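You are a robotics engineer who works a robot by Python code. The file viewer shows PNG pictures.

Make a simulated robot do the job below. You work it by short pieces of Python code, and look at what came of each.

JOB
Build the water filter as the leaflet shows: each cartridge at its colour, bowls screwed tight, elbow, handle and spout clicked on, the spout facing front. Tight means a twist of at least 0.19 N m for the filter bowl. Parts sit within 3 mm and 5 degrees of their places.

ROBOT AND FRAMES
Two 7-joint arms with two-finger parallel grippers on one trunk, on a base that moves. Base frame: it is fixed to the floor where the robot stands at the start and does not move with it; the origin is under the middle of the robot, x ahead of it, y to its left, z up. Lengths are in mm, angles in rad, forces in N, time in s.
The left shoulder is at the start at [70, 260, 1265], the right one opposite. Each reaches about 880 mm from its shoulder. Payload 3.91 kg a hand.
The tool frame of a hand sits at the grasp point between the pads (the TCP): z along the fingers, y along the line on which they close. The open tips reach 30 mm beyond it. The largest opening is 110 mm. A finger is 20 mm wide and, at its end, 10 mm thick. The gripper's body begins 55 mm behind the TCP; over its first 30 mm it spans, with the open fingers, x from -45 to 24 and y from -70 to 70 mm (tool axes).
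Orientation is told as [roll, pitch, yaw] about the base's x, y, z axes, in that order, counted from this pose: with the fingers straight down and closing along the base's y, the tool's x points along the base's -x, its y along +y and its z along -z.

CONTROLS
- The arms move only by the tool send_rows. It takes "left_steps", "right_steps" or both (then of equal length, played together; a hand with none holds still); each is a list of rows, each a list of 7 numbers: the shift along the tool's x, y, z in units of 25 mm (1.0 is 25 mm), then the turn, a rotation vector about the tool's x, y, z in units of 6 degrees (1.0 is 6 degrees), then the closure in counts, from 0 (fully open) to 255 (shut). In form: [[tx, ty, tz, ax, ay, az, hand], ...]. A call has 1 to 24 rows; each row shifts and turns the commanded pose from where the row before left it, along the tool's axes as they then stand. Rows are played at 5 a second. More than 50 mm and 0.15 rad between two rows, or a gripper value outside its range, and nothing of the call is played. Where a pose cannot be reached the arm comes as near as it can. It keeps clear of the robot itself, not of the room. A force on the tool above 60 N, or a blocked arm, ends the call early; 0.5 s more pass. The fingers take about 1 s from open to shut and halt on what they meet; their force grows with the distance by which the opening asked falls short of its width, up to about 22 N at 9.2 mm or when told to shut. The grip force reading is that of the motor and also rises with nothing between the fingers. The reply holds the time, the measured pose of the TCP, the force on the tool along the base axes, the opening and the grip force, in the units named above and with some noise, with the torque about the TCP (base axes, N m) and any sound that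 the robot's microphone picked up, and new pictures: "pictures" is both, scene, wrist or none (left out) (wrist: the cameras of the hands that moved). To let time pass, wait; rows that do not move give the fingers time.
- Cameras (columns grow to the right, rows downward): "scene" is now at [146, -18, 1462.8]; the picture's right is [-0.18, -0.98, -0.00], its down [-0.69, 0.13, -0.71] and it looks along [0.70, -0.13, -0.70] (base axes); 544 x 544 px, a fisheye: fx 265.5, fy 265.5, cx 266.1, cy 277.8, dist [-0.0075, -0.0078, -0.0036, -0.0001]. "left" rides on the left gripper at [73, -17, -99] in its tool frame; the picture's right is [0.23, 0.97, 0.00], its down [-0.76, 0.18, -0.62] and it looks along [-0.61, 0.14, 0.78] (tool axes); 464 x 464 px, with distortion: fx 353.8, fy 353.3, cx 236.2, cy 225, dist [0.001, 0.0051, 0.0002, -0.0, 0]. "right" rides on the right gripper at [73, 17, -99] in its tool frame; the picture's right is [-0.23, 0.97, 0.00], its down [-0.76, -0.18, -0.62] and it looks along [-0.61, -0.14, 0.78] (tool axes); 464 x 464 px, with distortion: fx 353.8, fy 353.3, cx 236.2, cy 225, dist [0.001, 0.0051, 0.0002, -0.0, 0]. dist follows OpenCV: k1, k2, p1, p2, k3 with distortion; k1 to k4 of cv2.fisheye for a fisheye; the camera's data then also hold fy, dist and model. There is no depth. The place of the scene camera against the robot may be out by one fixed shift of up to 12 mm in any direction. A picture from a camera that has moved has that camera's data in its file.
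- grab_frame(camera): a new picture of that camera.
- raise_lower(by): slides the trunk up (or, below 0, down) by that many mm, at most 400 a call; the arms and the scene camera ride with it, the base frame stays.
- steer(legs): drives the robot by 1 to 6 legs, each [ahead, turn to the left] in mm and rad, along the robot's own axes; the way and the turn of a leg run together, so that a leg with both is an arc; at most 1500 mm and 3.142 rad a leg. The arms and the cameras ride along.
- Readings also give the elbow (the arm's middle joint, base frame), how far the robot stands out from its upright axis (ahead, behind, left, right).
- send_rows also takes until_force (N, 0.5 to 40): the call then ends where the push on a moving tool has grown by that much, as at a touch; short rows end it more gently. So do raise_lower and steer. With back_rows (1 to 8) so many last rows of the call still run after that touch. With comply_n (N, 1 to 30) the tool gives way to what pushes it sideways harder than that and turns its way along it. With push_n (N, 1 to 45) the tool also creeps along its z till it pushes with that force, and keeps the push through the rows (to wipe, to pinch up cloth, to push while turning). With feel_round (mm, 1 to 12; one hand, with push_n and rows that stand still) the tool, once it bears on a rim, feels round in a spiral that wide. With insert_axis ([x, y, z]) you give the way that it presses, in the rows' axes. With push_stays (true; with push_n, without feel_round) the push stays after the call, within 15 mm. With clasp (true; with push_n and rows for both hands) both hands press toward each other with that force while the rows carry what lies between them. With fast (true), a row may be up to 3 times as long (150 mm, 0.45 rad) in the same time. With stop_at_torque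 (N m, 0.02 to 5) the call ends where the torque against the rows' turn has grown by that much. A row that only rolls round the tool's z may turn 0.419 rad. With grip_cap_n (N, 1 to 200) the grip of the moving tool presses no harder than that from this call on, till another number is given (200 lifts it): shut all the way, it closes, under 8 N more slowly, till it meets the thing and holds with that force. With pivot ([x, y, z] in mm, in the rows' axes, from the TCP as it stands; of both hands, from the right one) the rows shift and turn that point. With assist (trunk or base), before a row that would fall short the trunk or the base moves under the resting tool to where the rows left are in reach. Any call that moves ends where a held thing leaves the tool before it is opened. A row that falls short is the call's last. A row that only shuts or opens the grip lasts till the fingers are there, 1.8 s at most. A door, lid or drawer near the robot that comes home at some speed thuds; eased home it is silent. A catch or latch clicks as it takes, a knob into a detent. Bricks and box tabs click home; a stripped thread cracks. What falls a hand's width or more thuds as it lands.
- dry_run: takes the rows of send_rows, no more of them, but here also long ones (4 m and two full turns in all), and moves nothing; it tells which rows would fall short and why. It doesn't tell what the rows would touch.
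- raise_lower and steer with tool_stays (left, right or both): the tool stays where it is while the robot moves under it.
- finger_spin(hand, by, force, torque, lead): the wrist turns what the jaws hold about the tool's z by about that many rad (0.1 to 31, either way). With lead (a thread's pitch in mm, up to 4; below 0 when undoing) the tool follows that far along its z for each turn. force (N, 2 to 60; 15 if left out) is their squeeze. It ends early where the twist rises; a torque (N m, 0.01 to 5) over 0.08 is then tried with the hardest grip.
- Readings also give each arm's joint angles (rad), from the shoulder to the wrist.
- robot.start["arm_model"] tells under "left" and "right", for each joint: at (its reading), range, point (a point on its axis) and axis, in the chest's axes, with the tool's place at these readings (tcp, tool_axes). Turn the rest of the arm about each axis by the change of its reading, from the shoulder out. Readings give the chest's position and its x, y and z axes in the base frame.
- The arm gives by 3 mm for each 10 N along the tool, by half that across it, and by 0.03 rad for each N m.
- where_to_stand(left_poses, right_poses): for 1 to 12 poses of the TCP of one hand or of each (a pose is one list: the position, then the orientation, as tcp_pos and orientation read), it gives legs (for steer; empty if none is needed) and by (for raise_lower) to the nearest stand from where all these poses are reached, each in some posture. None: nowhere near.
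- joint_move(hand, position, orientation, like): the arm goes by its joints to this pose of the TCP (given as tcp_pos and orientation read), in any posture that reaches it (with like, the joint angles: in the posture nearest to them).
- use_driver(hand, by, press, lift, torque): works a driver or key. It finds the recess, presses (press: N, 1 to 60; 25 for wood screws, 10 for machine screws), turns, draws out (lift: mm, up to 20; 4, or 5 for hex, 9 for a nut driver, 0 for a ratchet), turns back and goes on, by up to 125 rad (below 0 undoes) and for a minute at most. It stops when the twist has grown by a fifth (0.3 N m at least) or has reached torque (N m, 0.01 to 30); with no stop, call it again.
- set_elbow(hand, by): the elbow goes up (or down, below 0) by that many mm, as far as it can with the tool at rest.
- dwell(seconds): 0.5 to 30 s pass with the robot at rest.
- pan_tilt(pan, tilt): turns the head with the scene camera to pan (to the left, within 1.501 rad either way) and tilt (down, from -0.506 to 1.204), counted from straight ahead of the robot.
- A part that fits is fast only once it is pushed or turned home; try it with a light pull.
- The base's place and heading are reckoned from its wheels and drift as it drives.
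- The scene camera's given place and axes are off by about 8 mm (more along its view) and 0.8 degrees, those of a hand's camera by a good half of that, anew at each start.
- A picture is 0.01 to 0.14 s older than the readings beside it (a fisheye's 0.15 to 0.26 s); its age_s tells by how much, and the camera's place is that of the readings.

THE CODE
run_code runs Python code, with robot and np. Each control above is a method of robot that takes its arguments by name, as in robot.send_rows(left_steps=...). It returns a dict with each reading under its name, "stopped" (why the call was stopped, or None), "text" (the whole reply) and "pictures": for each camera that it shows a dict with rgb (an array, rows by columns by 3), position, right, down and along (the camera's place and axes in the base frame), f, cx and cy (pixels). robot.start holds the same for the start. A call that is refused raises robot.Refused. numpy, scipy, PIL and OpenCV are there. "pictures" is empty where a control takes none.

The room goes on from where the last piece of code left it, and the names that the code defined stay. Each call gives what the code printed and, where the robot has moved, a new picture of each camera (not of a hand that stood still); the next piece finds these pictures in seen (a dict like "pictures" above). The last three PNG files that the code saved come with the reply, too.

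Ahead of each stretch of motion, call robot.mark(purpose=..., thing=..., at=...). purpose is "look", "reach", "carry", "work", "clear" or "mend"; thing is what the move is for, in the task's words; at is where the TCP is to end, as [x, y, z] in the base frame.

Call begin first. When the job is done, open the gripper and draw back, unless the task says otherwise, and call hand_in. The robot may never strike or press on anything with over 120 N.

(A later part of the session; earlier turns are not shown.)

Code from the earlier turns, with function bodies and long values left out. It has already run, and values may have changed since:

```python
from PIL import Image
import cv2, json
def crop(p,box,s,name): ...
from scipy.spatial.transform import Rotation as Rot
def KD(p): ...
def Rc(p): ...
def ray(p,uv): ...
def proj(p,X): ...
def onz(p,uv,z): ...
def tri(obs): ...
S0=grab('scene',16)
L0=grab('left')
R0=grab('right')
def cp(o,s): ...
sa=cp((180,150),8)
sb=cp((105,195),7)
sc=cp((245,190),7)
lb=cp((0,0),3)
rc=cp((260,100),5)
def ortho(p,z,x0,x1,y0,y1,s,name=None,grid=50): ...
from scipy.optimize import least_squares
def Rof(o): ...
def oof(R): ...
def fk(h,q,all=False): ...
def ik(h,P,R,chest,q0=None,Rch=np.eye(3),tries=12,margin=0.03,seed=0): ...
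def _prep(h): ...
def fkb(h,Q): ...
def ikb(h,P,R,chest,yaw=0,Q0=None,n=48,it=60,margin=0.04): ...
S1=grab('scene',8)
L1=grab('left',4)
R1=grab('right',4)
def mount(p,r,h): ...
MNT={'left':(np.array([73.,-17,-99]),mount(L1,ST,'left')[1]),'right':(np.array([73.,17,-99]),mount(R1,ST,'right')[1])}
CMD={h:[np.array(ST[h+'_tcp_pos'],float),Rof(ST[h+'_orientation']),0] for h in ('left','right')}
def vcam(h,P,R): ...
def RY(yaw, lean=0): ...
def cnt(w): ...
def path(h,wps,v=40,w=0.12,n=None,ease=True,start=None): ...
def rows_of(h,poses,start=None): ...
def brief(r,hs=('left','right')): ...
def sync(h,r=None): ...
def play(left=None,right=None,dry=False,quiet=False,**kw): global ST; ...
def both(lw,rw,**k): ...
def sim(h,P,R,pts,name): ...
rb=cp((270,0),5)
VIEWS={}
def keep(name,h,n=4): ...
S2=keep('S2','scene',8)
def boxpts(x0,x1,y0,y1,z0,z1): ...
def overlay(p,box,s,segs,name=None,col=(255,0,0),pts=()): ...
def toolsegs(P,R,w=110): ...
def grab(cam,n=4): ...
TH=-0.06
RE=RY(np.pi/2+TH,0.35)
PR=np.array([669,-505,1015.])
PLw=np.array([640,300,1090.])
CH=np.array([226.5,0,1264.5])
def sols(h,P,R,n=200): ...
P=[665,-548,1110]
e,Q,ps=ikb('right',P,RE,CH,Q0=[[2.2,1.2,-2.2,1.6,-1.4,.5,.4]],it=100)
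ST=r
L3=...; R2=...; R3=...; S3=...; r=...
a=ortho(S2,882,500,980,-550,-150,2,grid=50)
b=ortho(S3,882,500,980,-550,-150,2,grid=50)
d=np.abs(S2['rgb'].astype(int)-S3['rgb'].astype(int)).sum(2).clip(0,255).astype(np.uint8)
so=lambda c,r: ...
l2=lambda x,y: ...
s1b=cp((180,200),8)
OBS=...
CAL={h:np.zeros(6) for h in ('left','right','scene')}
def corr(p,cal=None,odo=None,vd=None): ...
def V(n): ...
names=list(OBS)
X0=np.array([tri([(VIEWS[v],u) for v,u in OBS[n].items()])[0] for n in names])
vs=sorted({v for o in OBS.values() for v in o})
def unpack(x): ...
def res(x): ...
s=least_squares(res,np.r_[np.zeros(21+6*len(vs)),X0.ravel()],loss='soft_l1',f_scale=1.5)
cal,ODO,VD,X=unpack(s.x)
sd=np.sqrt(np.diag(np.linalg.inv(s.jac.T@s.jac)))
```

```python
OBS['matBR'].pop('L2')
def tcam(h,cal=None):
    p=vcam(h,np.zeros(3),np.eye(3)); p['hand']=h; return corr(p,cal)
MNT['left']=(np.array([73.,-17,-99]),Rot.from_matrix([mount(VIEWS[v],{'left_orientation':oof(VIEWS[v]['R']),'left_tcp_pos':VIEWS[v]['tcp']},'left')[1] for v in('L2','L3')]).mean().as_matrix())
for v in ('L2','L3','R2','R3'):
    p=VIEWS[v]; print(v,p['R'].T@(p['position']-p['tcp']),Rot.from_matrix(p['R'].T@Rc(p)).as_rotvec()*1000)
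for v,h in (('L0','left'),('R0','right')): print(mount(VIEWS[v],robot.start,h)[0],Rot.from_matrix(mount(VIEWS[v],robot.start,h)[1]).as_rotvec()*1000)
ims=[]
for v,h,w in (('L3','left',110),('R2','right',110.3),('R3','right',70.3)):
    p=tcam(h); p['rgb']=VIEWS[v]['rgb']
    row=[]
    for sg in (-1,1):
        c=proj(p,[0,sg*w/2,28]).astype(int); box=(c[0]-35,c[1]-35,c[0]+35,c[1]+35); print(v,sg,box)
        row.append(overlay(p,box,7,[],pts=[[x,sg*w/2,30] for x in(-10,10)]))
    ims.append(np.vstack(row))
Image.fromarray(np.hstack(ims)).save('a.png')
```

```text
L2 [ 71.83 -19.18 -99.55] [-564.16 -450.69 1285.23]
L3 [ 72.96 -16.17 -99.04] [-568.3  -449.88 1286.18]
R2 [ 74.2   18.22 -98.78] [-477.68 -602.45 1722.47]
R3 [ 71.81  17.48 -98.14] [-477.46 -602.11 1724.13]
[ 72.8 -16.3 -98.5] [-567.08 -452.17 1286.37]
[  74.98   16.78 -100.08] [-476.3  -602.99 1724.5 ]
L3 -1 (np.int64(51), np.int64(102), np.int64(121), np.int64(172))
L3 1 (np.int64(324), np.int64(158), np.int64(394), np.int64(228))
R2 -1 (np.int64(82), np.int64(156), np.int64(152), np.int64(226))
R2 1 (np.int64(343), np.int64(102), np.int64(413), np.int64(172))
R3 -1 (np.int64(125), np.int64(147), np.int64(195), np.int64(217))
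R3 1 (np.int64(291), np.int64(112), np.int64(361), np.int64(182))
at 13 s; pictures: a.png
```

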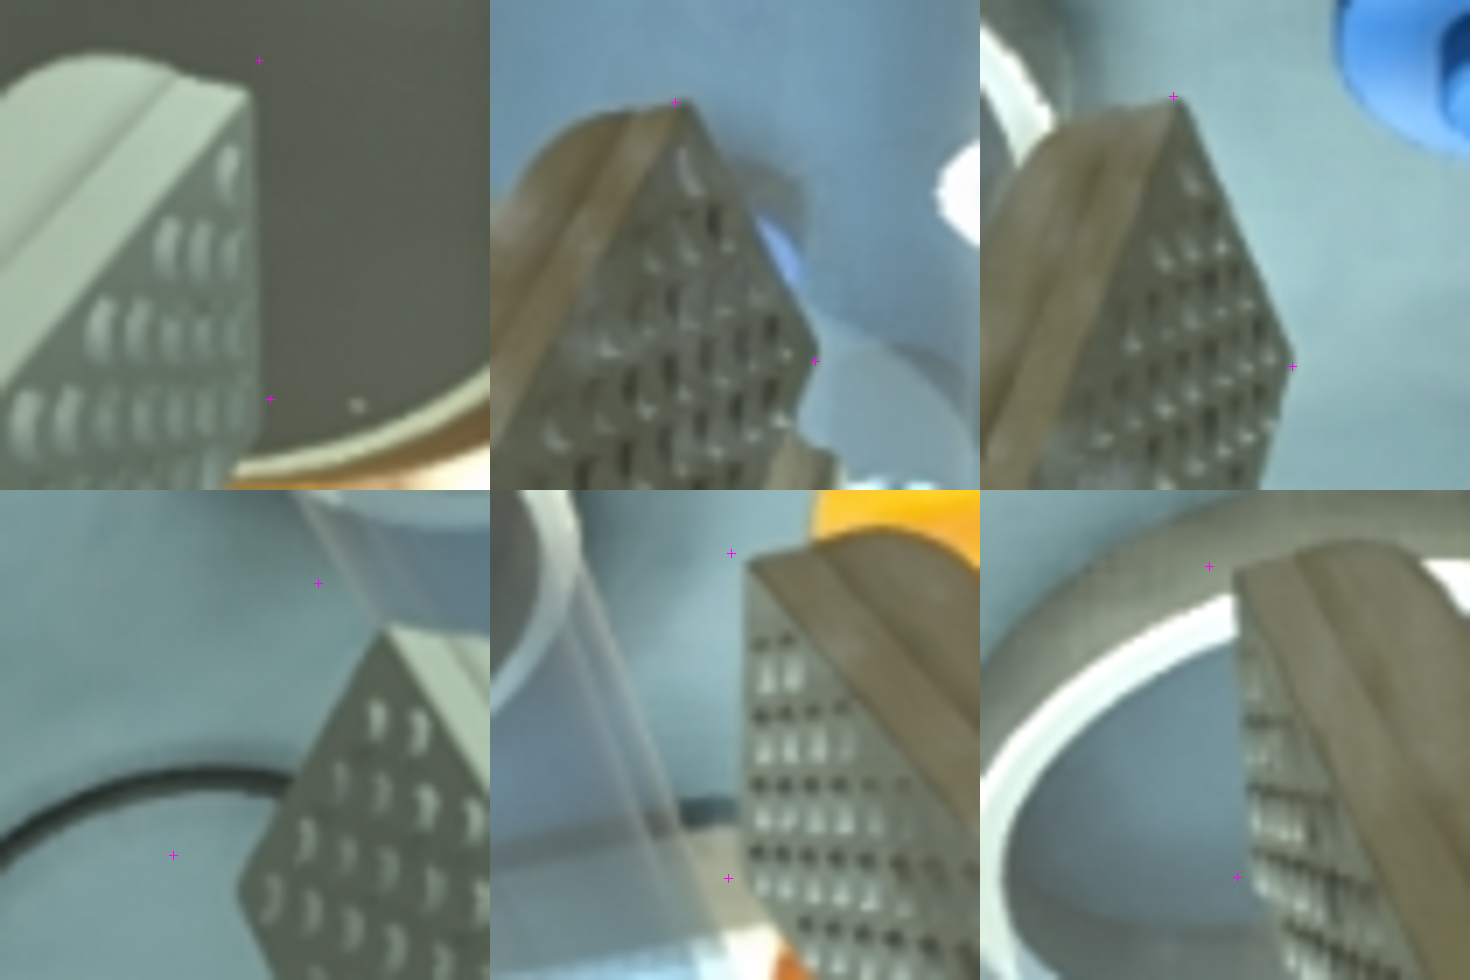

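```python
def mk(sg,a=np.radians(13.145),t=np.radians(38.54)):
    rt=np.array([sg*np.sin(a),np.cos(a),0]); al=np.array([-np.cos(a)*np.sin(t),sg*np.sin(a)*np.sin(t),np.cos(t)])
    return np.array([75*np.cos(a),-sg*75*np.sin(a),-99.1]),np.stack([rt,np.cross(al,rt),al],1)
MNT={'left':mk(1),'right':mk(-1)}
def tool(p):
    m,M=MNT[p['hand']]; R=Rot.from_matrix(Rc(p)).as_matrix()@M.T; return p['position']-R@m,R
for v in ('L2','L3','R2','R3'):
    P,R=tool(VIEWS[v]); c=VIEWS[v]['cmd']; print(v,P-c[0],Rot.from_matrix(c[1].T@R).as_rotvec()*1e3,VIEWS[v]['tcp']-c[0])
f7=lambda o,x,y:cp(o,7)(x,y)
FO=[('left',110,-1,1,f7((51,102),250,92)),('left',110,-1,-1,f7((51,102),261,433)),('left',110,1,1,f7((324,158),385,135)),('left',110,1,-1,f7((324,158),237,400)),
 ('right',110.3,-1,1,f7((82,156),198,98)),('right',110.3,-1,-1,f7((82,156),330,350)),('right',110.3,1,1,f7((343,102),256,75)),('right',110.3,1,-1,f7((343,102),257,407)),
 ('right',70.3,-1,1,f7((125,147),200,96)),('right',70.3,-1,-1,f7((125,147),315,358)),('right',70.3,1,1,f7((291,112),253,84)),('right',70.3,1,-1,f7((291,112),274,398))]
def fres(cal,g):
    tc={h:tcam(h,cal) for h in ('left','right')}
    return np.concatenate([(proj(tc[h],[g[0]+sx*(10+g[1]),sg*(w/2+g[2]),30+g[3]])-u)/.5 for h,w,sg,sx,u in FO]+[g/[.3,.5,.5,1]])
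def res(x):
    cal,odo,vd,X=unpack(x[:-4]); r=[]
    for v in vs:
        p=corr(VIEWS[v],cal,odo if v in('S0','L0','R0') else None,vd[v]); ids=[i for i,n in enumerate(names) if v in OBS[n]]
        r.append(((proj(p,X[ids])-np.array([OBS[names[i]][v] for i in ids]))/0.4).ravel())
    r+=[cal['left']/[3,3,3,6,6,6],cal['right']/[3,3,3,6,6,6],cal['scene']/[9,9,9,10,10,10],odo/[3,3,4]]+[vd[v]/[.3,.3,.3,.7,.7,.7] for v in vs]+[fres(cal,x[-4:])]
    return np.concatenate(r)
s=least_squares(res,np.r_[np.zeros(21+6*len(vs)),X0.ravel(),np.zeros(4)],loss='soft_l1',f_scale=1.5)
cal,ODO,VD,X=unpack(s.x[:-4]); CAL.update(cal); FG=s.x[-4:]; print(CAL,ODO,FG,np.std(s.fun)); print(fres(cal,FG))
sd=np.sqrt(np.diag(np.linalg.inv(s.jac.T@s.jac))); print(sd[:21])
LM={n:X[i] for i,n in enumerate(names)}
for i,n in enumerate(names): print(n,X[i].round(1),sd[21+6*len(vs)+3*i:][:3].round(1),{v:round(float(np.linalg.norm(proj(V(v),X[i])-u)),1) for v,u in OBS[n].items()})
```

```text
L2 [-0.27 -1.45  1.62] [ 1.37  1.   -3.25] [0.2 1.  0.9]
L3 [ 0.11 -0.88  0.4 ] [-4.52 -1.68  5.08] [-0.9 -0.7  0.4]
R2 [-1.66 -1.82  0.18] [-2.82 -2.64  0.47] [-0.4 -0.9  0.9]
R3 [-1.74  1.24 -0.76] [-3.52  0.76 -3.72] [-1.4 -0.2 -0.2]
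{'left': array([-0.55, -0.88, 10.31, -4.7 ,  4.82,  5.11]), 'right': array([ -1.65,   2.13,  -1.33, -13.53,  -4.56,  -5.94]), 'scene': array([2.14, 5.65, 3.54, 1.5 , 0.3 , 0.03])} [-1.8  -2.78  6.37] [-0.02 -0.14  0.51 -0.3 ] 0.731551224706885
[-0.08 -0.21  0.11  0.58  0.31 -1.48 -0.97  0.6  -0.85 -0.13 -0.28  0.76  1.66  0.91 -1.01 -3.35  0.87 -0.07  0.28  0.72 -0.38  0.8   0.01 -1.99 -0.07 -0.28
  1.03 -0.3 ]
[0.42 0.72 0.88 2.62 2.41 1.64 0.31 0.71 0.96 1.97 1.75 1.56 2.66 2.29 1.43 3.15 3.31 1.65 0.65 1.4  1.69]
or1 [647.5 266.4 872.1] [0.5 0.7 2.1] {'S0': 0.5, 'L0': 0.8, 'S1': 0.7, 'L3': 0.3}
or2 [795.1 136.8 871.1] [1.9 0.8 2.8] {'S0': 0.2, 'L0': 0.1, 'S1': 0.5}
or3 [898.9 257.4 872.4] [1.4 0.7 2.3] {'S0': 0.3, 'L0': 0.3, 'S1': 0.3, 'L1': 0.2}
matFL [568.  347.5 862. ] [0.9 1.3 2.9] {'S0': 0.4, 'L0': 0.1, 'S1': 0.2}
matFR [ 516.5 -510.8  870.7] [1.3 0.9 2.5] {'S0': 0.4, 'R0': 0.2, 'S1': 0.1}
matBR [ 914.8 -531.2  870.5] [2.7 1.1 3.2] {'S1': 0.8, 'R1': 0.2}
ysp [641.8  94.7 924.9] [0.6 0.9 1.7] {'S0': 0.3, 'L0': 0.2, 'S1': 0.5, 'L3': 0.4}
gsp [ 627.1 -130.3  929.1] [0.8 1.2 1.3] {'S0': 0.1, 'S1': 0.2, 'R2': 0.2}
nip [690.  159.9 917.8] [0.6 0.8 1.7] {'S0': 0.4, 'L0': 0.5, 'S1': 0.7, 'L3': 0.2}
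ysock [641.2  93.5 912.8] [0.6 0.9 1.7] {'S0': 0.2, 'L0': 0.2, 'S1': 0.3, 'L3': 0.2}
wa1 [783.5  43.7 879.4] [1.  1.  1.9] {'S0': 0.2, 'S1': 0.1, 'L3': 0.1}
wa2 [775.7 -45.9 882.6] [1.2 1.1 1.5] {'S0': 0.2, 'S1': 0.1, 'R2': 0.1}
wa3 [ 771.1 -136.2  882.6] [1.  1.1 1.4] {'S0': 0.1, 'S1': 0.1, 'R2': 0.1}
ytop [ 844.8 -185.3  991.3] [1.3 1.3 2. ] {'S0': 0.3, 'S1': 0.1, 'L2': 0.1}
gtop [877.5 -45.3 988.4] [1.7 0.8 2.6] {'S0': 0.2, 'S1': 0.3, 'L2': 0.0}
ktop [896.5 163.  989. ] [1.6 0.7 2.7] {'S0': 0.1, 'L1': 0.0}
capA [ 718.9 -322.   891.7] [0.6 0.9 1.2] {'S0': 0.6, 'S1': 1.2, 'R1': 0.3, 'R2': 0.6, 'R3': 0.3}
capB [ 719.  -402.4  892.1] [0.5 0.8 1.3] {'S1': 0.4, 'R0': 0.2, 'R1': 0.3, 'R2': 0.4, 'R3': 0.4}
capC [ 894.4 -325.5  884.4] [2.3 2.6 3.3] {'S1': 0.2, 'L2': 0.1}
elb [ 658.8 -474.2  899.4] [0.3 0.6 1.3] {'R0': 0.1, 'R1': 0.4, 'R2': 0.1, 'R3': 0.1}
hand [ 734.5 -235.4  890. ] [0.7 1.  1.2] {'S0': 0.1, 'S1': 0.2, 'R2': 0.0, 'R3': 0.0}
ring [ 823.7 -304.2  877.5] [1.  1.1 1.5] {'S0': 0.6, 'S1': 0.4, 'R2': 0.3}
bowlF [ 813.6 -423.8  884.2] [1.  1.  1.7] {'S0': 0.3, 'S1': 0.5, 'R1': 1.8, 'R2': 0.3}
bowlL [795.7 272.2 878.1] [1.  0.6 2.2] {'S0': 0.1, 'S1': 0.7, 'L0': 0.2, 'L3': 0.1}
knobL [ 791.9  271.1 1027.8] [0.7 0.5 1.6] {'S0': 0.8, 'L0': 0.5, 'L1': 0.3}
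knobN0 [ 605.3 -385.9 1026. ] [0.6 0.8 1.5] {'S0': 0.8, 'S1': 0.1, 'R1': 0.2}
at 13 s; pictures: none, as the robot has not moved
```

```python
def circ(c,r,n=40,ax=None):
    a=np.linspace(0,2*np.pi,n)
    if ax is None: e1,e2=np.array([1.,0,0]),np.array([0,1.,0])
    else:
        ax=np.array(ax,float)/np.linalg.norm(ax); e1=np.cross(ax,[0,0,1.] if abs(ax[2])<.9 else [1.,0,0]); e1/=np.linalg.norm(e1); e2=np.cross(ax,e1)
    return np.array(c,float)+r*(np.outer(np.cos(a),e1)+np.outer(np.sin(a),e2))
def zoom(p,X,half,s,segs=(),pts=(),name=None):
    c=np.round(proj(p,X)).astype(int); box=(int(c[0]-half),int(c[1]-half),int(c[0]+half),int(c[1]+half))
    im=overlay(p,box,s,segs,name,pts=pts); cv2.putText(im,str(box[:2]),(5,15),0,.5,(255,255,0),1); return im
def tile(ims,name,nc=None):
    nc=nc or len(ims); H=max(i.shape[0] for i in ims); W=max(i.shape[1] for i in ims); nr=-(-len(ims)//nc)
    o=np.zeros((H*nr,W*nc,3),np.uint8)
    for k,i in enumerate(ims): o[(k//nc)*H:(k//nc)*H+i.shape[0],(k%nc)*W:(k%nc)*W+i.shape[1]]=i
    Image.fromarray(o).save(name)
def elbow_model(top,ang,r=8.5,H=29,L=32,rt=6,dz=8,R=np.eye(3)):
    top=np.array(top,float); d=R@np.array([np.cos(ang),np.sin(ang),0]); up=R[:,2]; a=top-dz*up; sd=np.cross(up,d)
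    return [circ(top,r,ax=up),circ(top-H*up,r,ax=up),circ(a+L*d,rt,ax=d),(a+rt*sd+r*d*.7,a+rt*sd+L*d),(a-rt*sd+r*d*.7,a-rt*sd+L*d)]
E=LM['elb']
m=elbow_model(E,-0.06)
tile([zoom(V('R3'),E+[10,0,-10],48,8,m),zoom(V('R2'),E+[10,0,-10],32,12,m),zoom(V('R1'),E+[10,0,-10],32,12,m),zoom(V('R0'),E+[10,0,-10],24,16,m)],'a.png',2)
N=LM['nip']
m=[circ(N,3.5),circ(N-[0,0,16],3.5)]
tile([zoom(V('L3'),N-[0,0,8],20,18,m),zoom(V('L0'),N-[0,0,8],20,18,m)],'b.png')
```

```text
at 13 s; pictures: a.png, b.png
```

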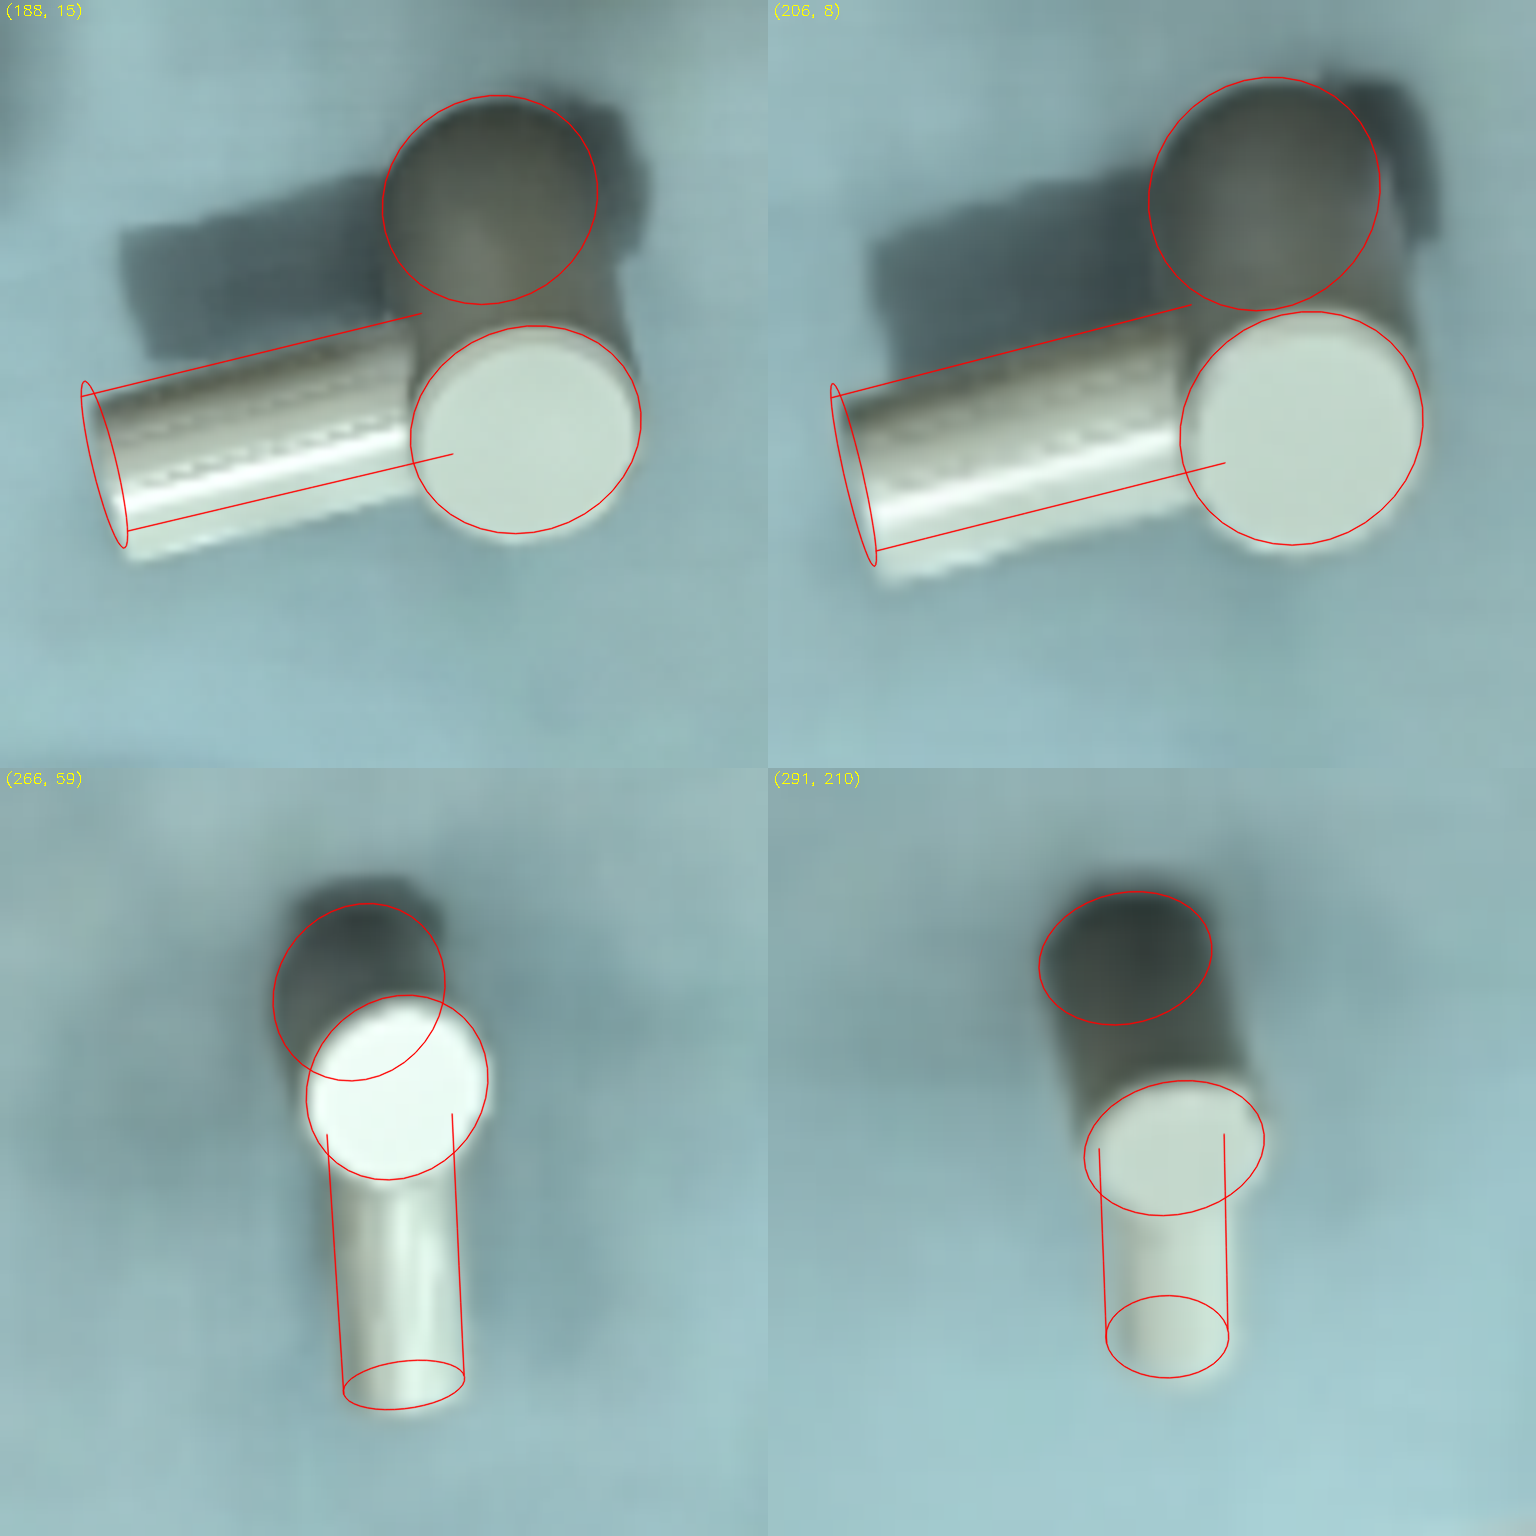

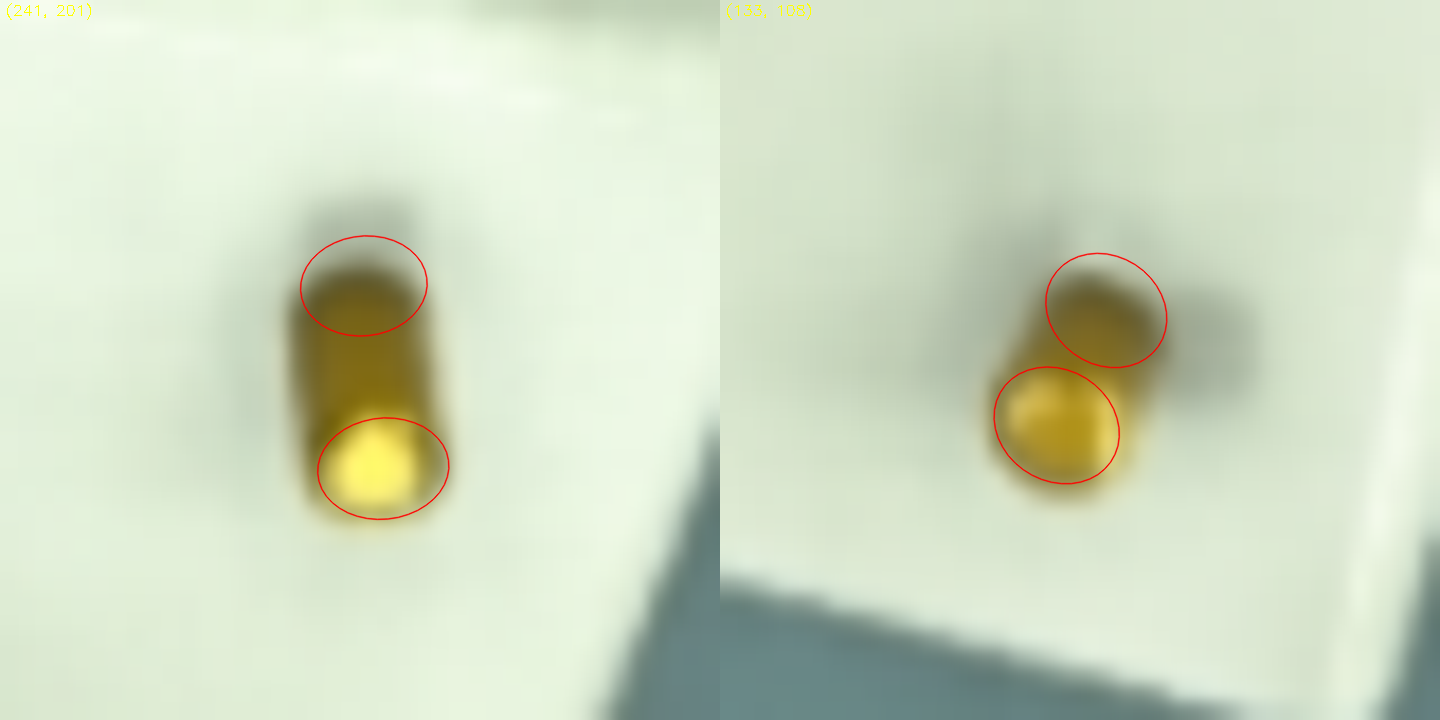

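```python
d=np.array([np.cos(TH),np.sin(TH),0]); G=E+11.3*d-[0,0,6]-17*RE[:,2]; print(G)
robot.mark(purpose='reach',thing='elbow',at=list(G))
r=play(right=path('right',[(G+[0,-6,35],RE,cnt(60)),(G+[1,-.7,0],RE,cnt(56))],v=32))
R4=keep('R4','right'); P,R=tool(R4); print(P-G,Rot.from_matrix(RE.T@R).as_rotvec()*1e3)
EM=dict(r=8.8,H=28.5,L=31.3,dz=6)
_=zoom(V('R4'),E+[10,0,-10],90,6,elbow_model(E,TH,**EM),name='a.png')
```

```text
[ 669.75 -480.68  909.39]
right tcp [670.4, -481.1, 908.5] ori [-0.003, -0.348, 1.511] err [-0.3  0.3 -0.9] F [-1.0, -0.1, -0.1] M [-0.01, 0.03, -0.02] w 56.1 gf 0.1 q [ 1.73  1.22 -2.19  1.66 -0.93  0.32  0.52]
t 15.2 chest [225.6, -0.2, 1260.4] stopped: None ["right joints allow a turn about the tool's z of: [2.443, -3.491]"]
[ 1.02 -1.06 -0.93] [3.44 2.38 0.9 ]
at 15 s; pictures: scene, right, a.png
```

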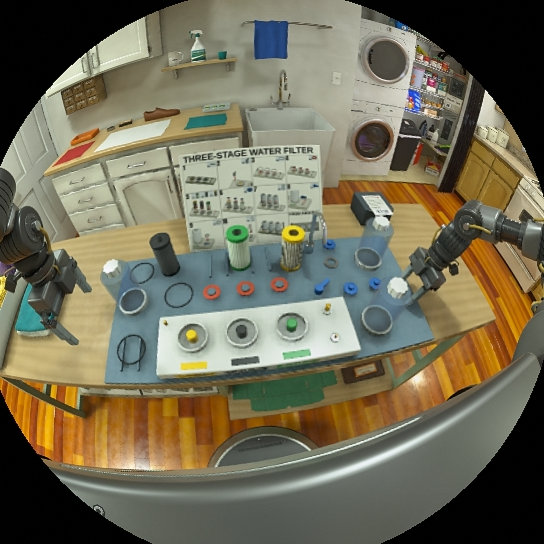

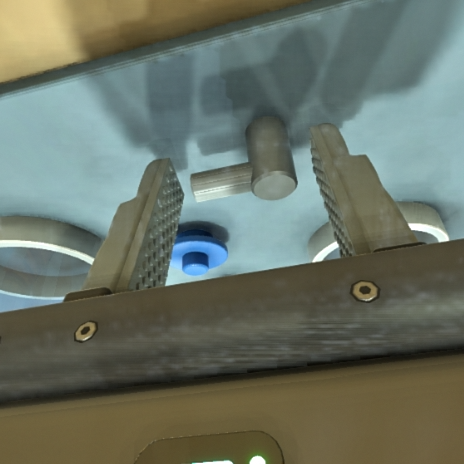

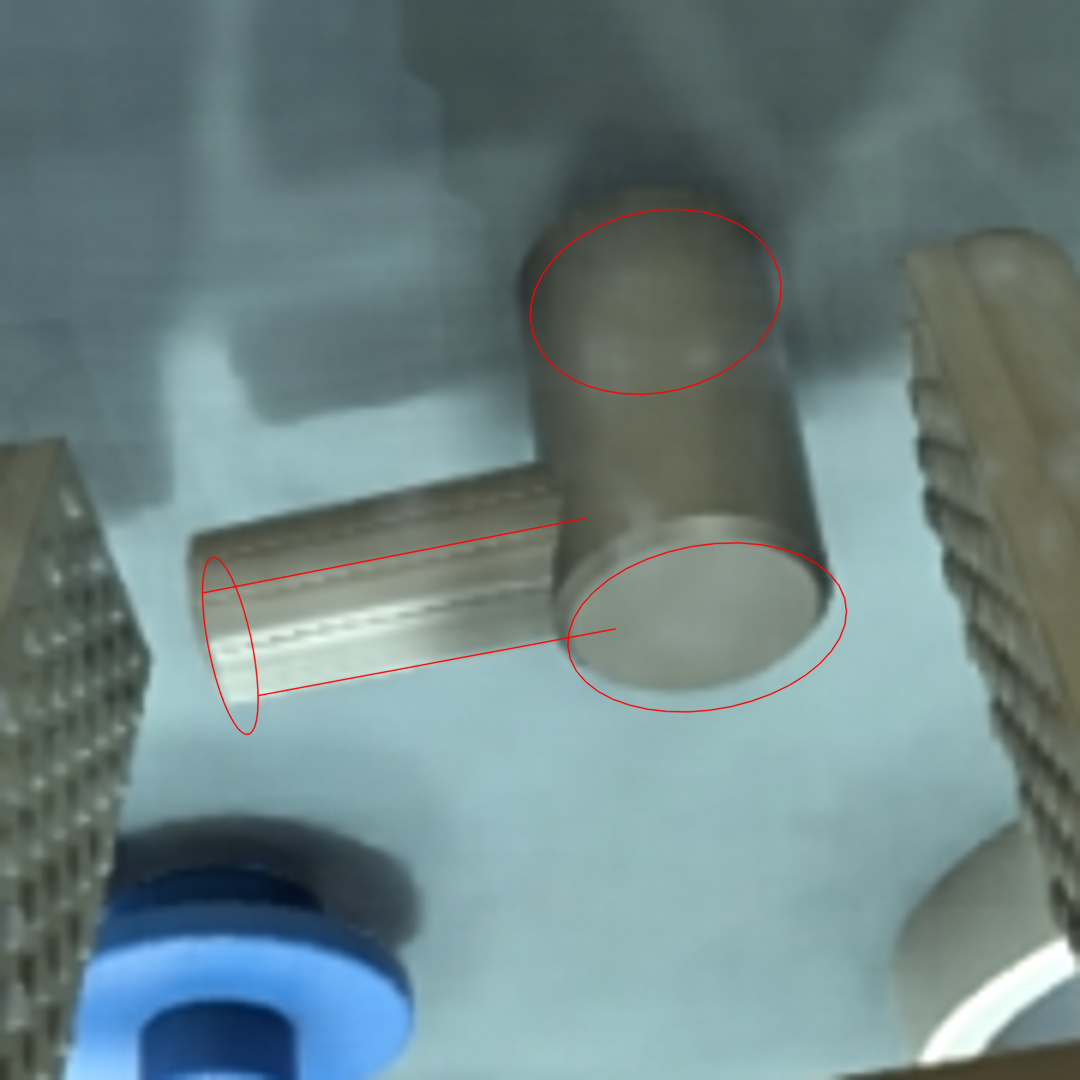

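```python
L4=keep('L4','left')
for v in ('L3','L4'):
    P,R=tool(VIEWS[v]); print(v,P,VIEWS[v]['position'],VIEWS[v]['tcp'],oof(R)*1e3,VIEWS[v]['age_s'])
g=lambda p:cv2.cvtColor(p['rgb'],cv2.COLOR_RGB2GRAY).astype(np.float32)
for box in ((180,30,300,150),(150,210,280,300)):
    print(cv2.phaseCorrelate(g(L3)[box[1]:box[3],box[0]:box[2]],g(L4)[box[1]:box[3],box[0]:box[2]],cv2.createHanningWindow((box[2]-box[0],box[3]-box[1]),cv2.CV_32F)))
for n in ('or1','ysock'): print(proj(corr(L4),LM[n])-proj(corr(L3),LM[n]))
print(seen['right']['position'],R4['position'],ST['pictures'].keys())
print(seen['scene']['position'],S3['position'],ST['chest position'])
```

```text
L3 [ 640.11  299.12 1090.4 ] [ 627.4  373.3 1189.3] [ 639.1  299.3 1090.4] [    4.52    -1.67 -1635.88] 0.041
L4 [ 640.5   298.92 1090.3 ] [ 627.8  373.1 1189.2] [ 639.4  299.1 1090.3] [    4.14    -1.76 -1635.4 ] 0.04
((-0.15672619259223808, -0.1900682540594616), 0.9021617566214667)
((0.2168649171878485, -0.1345595083753821), 0.9654586601257324)
[-0.34 -0.27]
[-0.38 -0.12]
[ 647.2 -582.9  976.7] [ 647.2 -582.9  976.7] dict_keys([])
[ 364.1  -17.8 1447.7] [ 363.7  -17.7 1450.6] [225.6, -0.2, 1260.4]
at 15 s; pictures: none, as the robot has not moved
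```

```python
from scipy.ndimage import map_coordinates, gaussian_filter
LUM=np.array([.3,.5,.2]); 
def fmask(p,w=None):
    "True where the hand hides the view"
    m=np.zeros(p['rgb'].shape[:2],np.uint8)
    if p['hand']=='scene': return m>0
    w=p.get('w',110) if w is None else w; tc=tcam(p['hand'])
    for sg in (-1,1):
        pts=[[x,sg*(w/2+y),z] for x in(-11,11) for y,z in((-.7,31),(10,31),(16,0),(18,-50),(-.7,-50))]
        cv2.fillConvexPoly(m,cv2.convexHull(proj(tc,pts).astype(np.int32)),1)
    poly=[[0,275],[464,338],[464,464],[0,464]] if p['hand']=='left' else [[0,310],[464,234],[464,464],[0,464]]
    cv2.fillPoly(m,[np.array(poly)],1)
    return cv2.dilate(m,np.ones((5,5),np.uint8))>0
def fitcirc(p,c,r,w=LUM,kind='edge',t=0,rng=(4,2,1.5),fixr=False,n=72,arc=None,hw=2,nomask=False,up=None):
    """w.rgb rises outward (edge) or is lowest on the circle (ridge); t: thickness seen on the camera's side"""
    I=gaussian_filter(p['rgb'].astype(float)@np.array(w,float),.5); M=np.zeros(I.shape,bool) if nomask else fmask(p)
    c=np.array(c,float); a=np.linspace(0,2*np.pi,n,endpoint=False); D=np.c_[np.cos(a),np.sin(a),0*a]
    tc=p['position']-c; tc[2]=0; tc/=np.linalg.norm(tc); f=D@tc
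    sel=np.ones(n,bool) if arc is None else arc(D,f)
    def pts(x): return c+[x[0],x[1],0]+(r+x[2])*D-np.outer((f>0)*t,[0,0,1])
    x=np.zeros(3)
    for R_ in rng:
        X=pts(x); u=proj(p,X); tg=proj(p,X+np.cross([0,0,1],D)*.1)-u; tg/=np.linalg.norm(tg,axis=1,keepdims=True)
        nr=np.c_[tg[:,1],-tg[:,0]]; o=proj(p,X+D)-u; sc_=(o*nr).sum(1); nr*=np.sign(sc_)[:,None]
        s=np.arange(-R_,R_+.01,.1); S=lambda ds:map_coordinates(I,[u[:,1,None]+nr[:,1,None]*(s+ds),u[:,0,None]+nr[:,0,None]*(s+ds)],order=3,mode='nearest')
        if kind=='edge': resp=S(.6)-S(-.6)
        else:
            h=(np.abs(sc_).mean()*hw); resp=(S(h+.6)+S(-h-.6))/2-(S(h*.5)+S(-h*.5)+S(0))/3
        k=resp.argmax(1); st=resp.max(1); um=u+nr*s[k][:,None]
        ui=np.round(um).astype(int); ok=sel&(k>0)&(k<len(s)-1)&(ui.min(1)>1)&(ui.max(1)<I.shape[0]-2)
        ok[ok]&=~M[ui[ok,1],ui[ok,0]]
        if ok.sum()<8: return None
        ok&=st>max(2,.25*np.percentile(st[ok],75))
        if ok.sum()<8: return None
        fn=lambda y:np.r_[((proj(p,pts(y))-um)*nr).sum(1)[ok],y[2]*(100 if fixr else .02)]
        sol=least_squares(fn,x,loss='cauchy',f_scale=.35); x=sol.x
    return dict(c=c+[x[0],x[1],0],r=r+x[2],rms=float(np.median(np.abs(sol.fun[:-1]))),n=int(ok.sum()),um=um[ok],uv=proj(p,c+[x[0],x[1],0]),curve=pts(x))
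def showfit(p,f,size=300,pad=1.35):
    u=proj(p,f['curve']); half=int(np.ptp(u,axis=0).max()/2*pad+3); s=size/(2*half)
    c=np.round(u.mean(0)).astype(int); box=(int(c[0]-half),int(c[1]-half),int(c[0]+half),int(c[1]+half))
    im=overlay(p,box,s,[np.r_[f['curve'],f['curve'][:1]]])
    for q in f['um']: cv2.circle(im,tuple(int(round(a)) for a in (q-box[:2]+.5)*s-.5),1,(255,255,0),-1)
    return im
for v,w in (('R3',70.3),('R4',56.1)): VIEWS[v]['w']=w
RED=np.array([-1.,0,1]); BLU=np.array([1.,0,-1]); YEL=np.array([-.5,-.5,1]); GRN=np.array([.6,-1,.4])
SPEC=dict(or1=(39.5,dict(kind='ridge'),'S0 S1 L0 L3'),or2=(39.5,dict(kind='ridge'),'S0 S1 L0 L3'),or3=(39.5,dict(kind='ridge'),'S0 S1 L0 L1'),
 ysock=(32,{},'S0 S1 L0 L3'),bowlL=(36,{},'S0 S1 L0 L3'),bowlF=(36,{},'S0 S1 R1 R2 R3'),
 wa1=(22.5,dict(w=RED,t=3),'S0 S1 L3'),wa2=(22.5,dict(w=RED,t=3),'S0 S1 R2'),wa3=(22.5,dict(w=RED,t=3),'S0 S1 R2'),
 ytop=(11.5,{},'S0 S1 L2'),gtop=(11.5,dict(w=-GRN),'S0 S1 L2'),
 flA=(20,dict(w=BLU,arc=lambda D,f:f<.1),'S0 S1 R1 R2 R3'),flB=(20,dict(w=BLU,arc=lambda D,f:f<.1),'S1 R0 R1 R2 R3 R4'),
 elb=(8.5,dict(w=-LUM,rng=(6,3,2)),'R0 R1 R2 R3 R4'))
LM['flA']=LM['capA']-[0,0,10]; LM['flB']=LM['capB']-[0,0,10]
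ims=[]; FITS={}
for n,(rr,kw,vv) in SPEC.items():
    for v in vv.split():
        f=fitcirc(V(v),LM[n],rr,**kw)
        if f is None: print(n,v,'none'); continue
        FITS[n,v]=f; print(n,v,f['c'].round(1),round(f['r'],2),round(f['rms'],2),f['n'])
        if v[0]!='S' or v=='S1':
            im=showfit(V(v),f,220); cv2.putText(im,n+' '+v,(3,14),0,.5,(255,0,255),1); ims.append(im)
tile(ims,'a.png',7)
```

```text
or1 S0 [650.7 268.3 872.1] 39.74 0.1 72
or1 S1 [648.9 268.3 872.1] 39.72 0.09 72
or1 L0 [650.  266.  872.1] 40.09 0.1 71
or1 L3 [647.9 263.4 872.1] 40.36 0.19 70
or2 S0 [795.9 137.4 871.1] 39.42 0.1 72
or2 S1 [796.  136.9 871.1] 39.38 0.1 72
or2 L0 [797.8 137.2 871.1] 39.41 0.09 72
or2 L3 [796.4 137.3 871.1] 39.35 0.08 44
or3 S0 [898.4 257.8 872.4] 39.33 0.1 67
or3 S1 [898.7 256.6 872.4] 39.25 0.1 65
or3 L0 [900.7 257.7 872.4] 39.3 0.09 57
or3 L1 [901.2 258.  872.4] 39.13 0.09 72
ysock S0 [646.1  95.8 912.8] 32.29 0.19 63
ysock S1 [643.4  95.6 912.8] 32.46 0.1 71
ysock L0 [644.4  92.8 912.8] 32.91 0.1 72
ysock L3 [641.6  88.5 912.8] 33.04 0.09 72
bowlL S0 [798.9 274.2 878.1] 36.62 0.11 72
bowlL S1 [797.4 274.6 878.1] 37.0 0.1 72
bowlL L0 [799.1 272.2 878.1] 37.67 0.1 72
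bowlL L3 [797.3 268.5 878.1] 37.85 0.09 72
bowlF S0 [ 817.3 -425.4  884.2] 36.32 0.2 72
bowlF S1 [ 815.4 -425.5  884.2] 36.67 0.1 72
bowlF R1 [ 816.6 -421.7  884.2] 37.1 0.09 72
bowlF R2 [ 815.4 -419.3  884.2] 37.3 0.1 72
bowlF R3 [ 815.3 -419.1  884.2] 37.29 0.1 53
wa1 S0 [784.4  44.6 879.4] 23.08 0.11 72
wa1 S1 [784.   44.1 879.4] 22.58 0.01 72
wa1 L3 [783.8  43.  879.4] 22.43 0.1 72
wa2 S0 [776.4 -45.6 882.6] 23.02 0.1 72
wa2 S1 [776.7 -46.  882.6] 22.51 0.0 72
wa2 R2 [777.4 -42.3 882.6] 22.3 0.11 72
wa3 S0 [ 771.6 -135.7  882.6] 23.09 0.11 72
wa3 S1 [ 771.6 -136.   882.6] 22.48 0.1 72
wa3 R2 [ 772.1 -133.3  882.6] 22.28 0.1 72
ytop S0 [ 845.6 -186.1  991.3] 11.72 0.1 72
ytop S1 [ 843.8 -185.3  991.3] 12.0 0.11 72
ytop L2 [ 845.4 -185.3  991.3] 12.81 0.09 72
gtop S0 [878.9 -44.5 988.4] 11.65 0.09 72
gtop S1 [877.4 -45.4 988.4] 12.16 0.01 72
gtop L2 [877.6 -45.6 988.4] 12.93 0.09 72
flA S0 [ 722.8 -324.5  881.7] 18.58 0.01 38
flA S1 [ 719.4 -323.3  881.7] 19.74 0.04 39
flA R1 [ 720.7 -321.1  881.7] 19.87 0.02 23
flA R2 [ 719.9 -317.6  881.7] 19.97 0.09 38
flA R3 [ 720.1 -317.   881.7] 19.69 0.11 39
flB S1 [ 720.1 -404.9  882.1] 19.43 0.01 38
flB R0 none
flB R1 [ 721.3 -402.2  882.1] 19.55 0.01 23
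flB R2 [ 719.8 -399.8  882.1] 19.92 0.08 38
flB R3 [ 720.  -399.8  882.1] 19.84 0.11 39
flB R4 [ 721.2 -401.1  882.1] 20.21 0.02 17
elb R0 [ 658.8 -473.6  899.4] 8.41 0.19 62
elb R1 [ 659.3 -474.2  899.4] 8.32 0.11 72
elb R2 [ 658.8 -473.9  899.4] 8.8 0.21 72
elb R3 [ 658.8 -473.9  899.4] 8.82 0.22 69
elb R4 [ 659.3 -476.   899.4] 7.73 0.1 41
at 15 s; pictures: a.png
```

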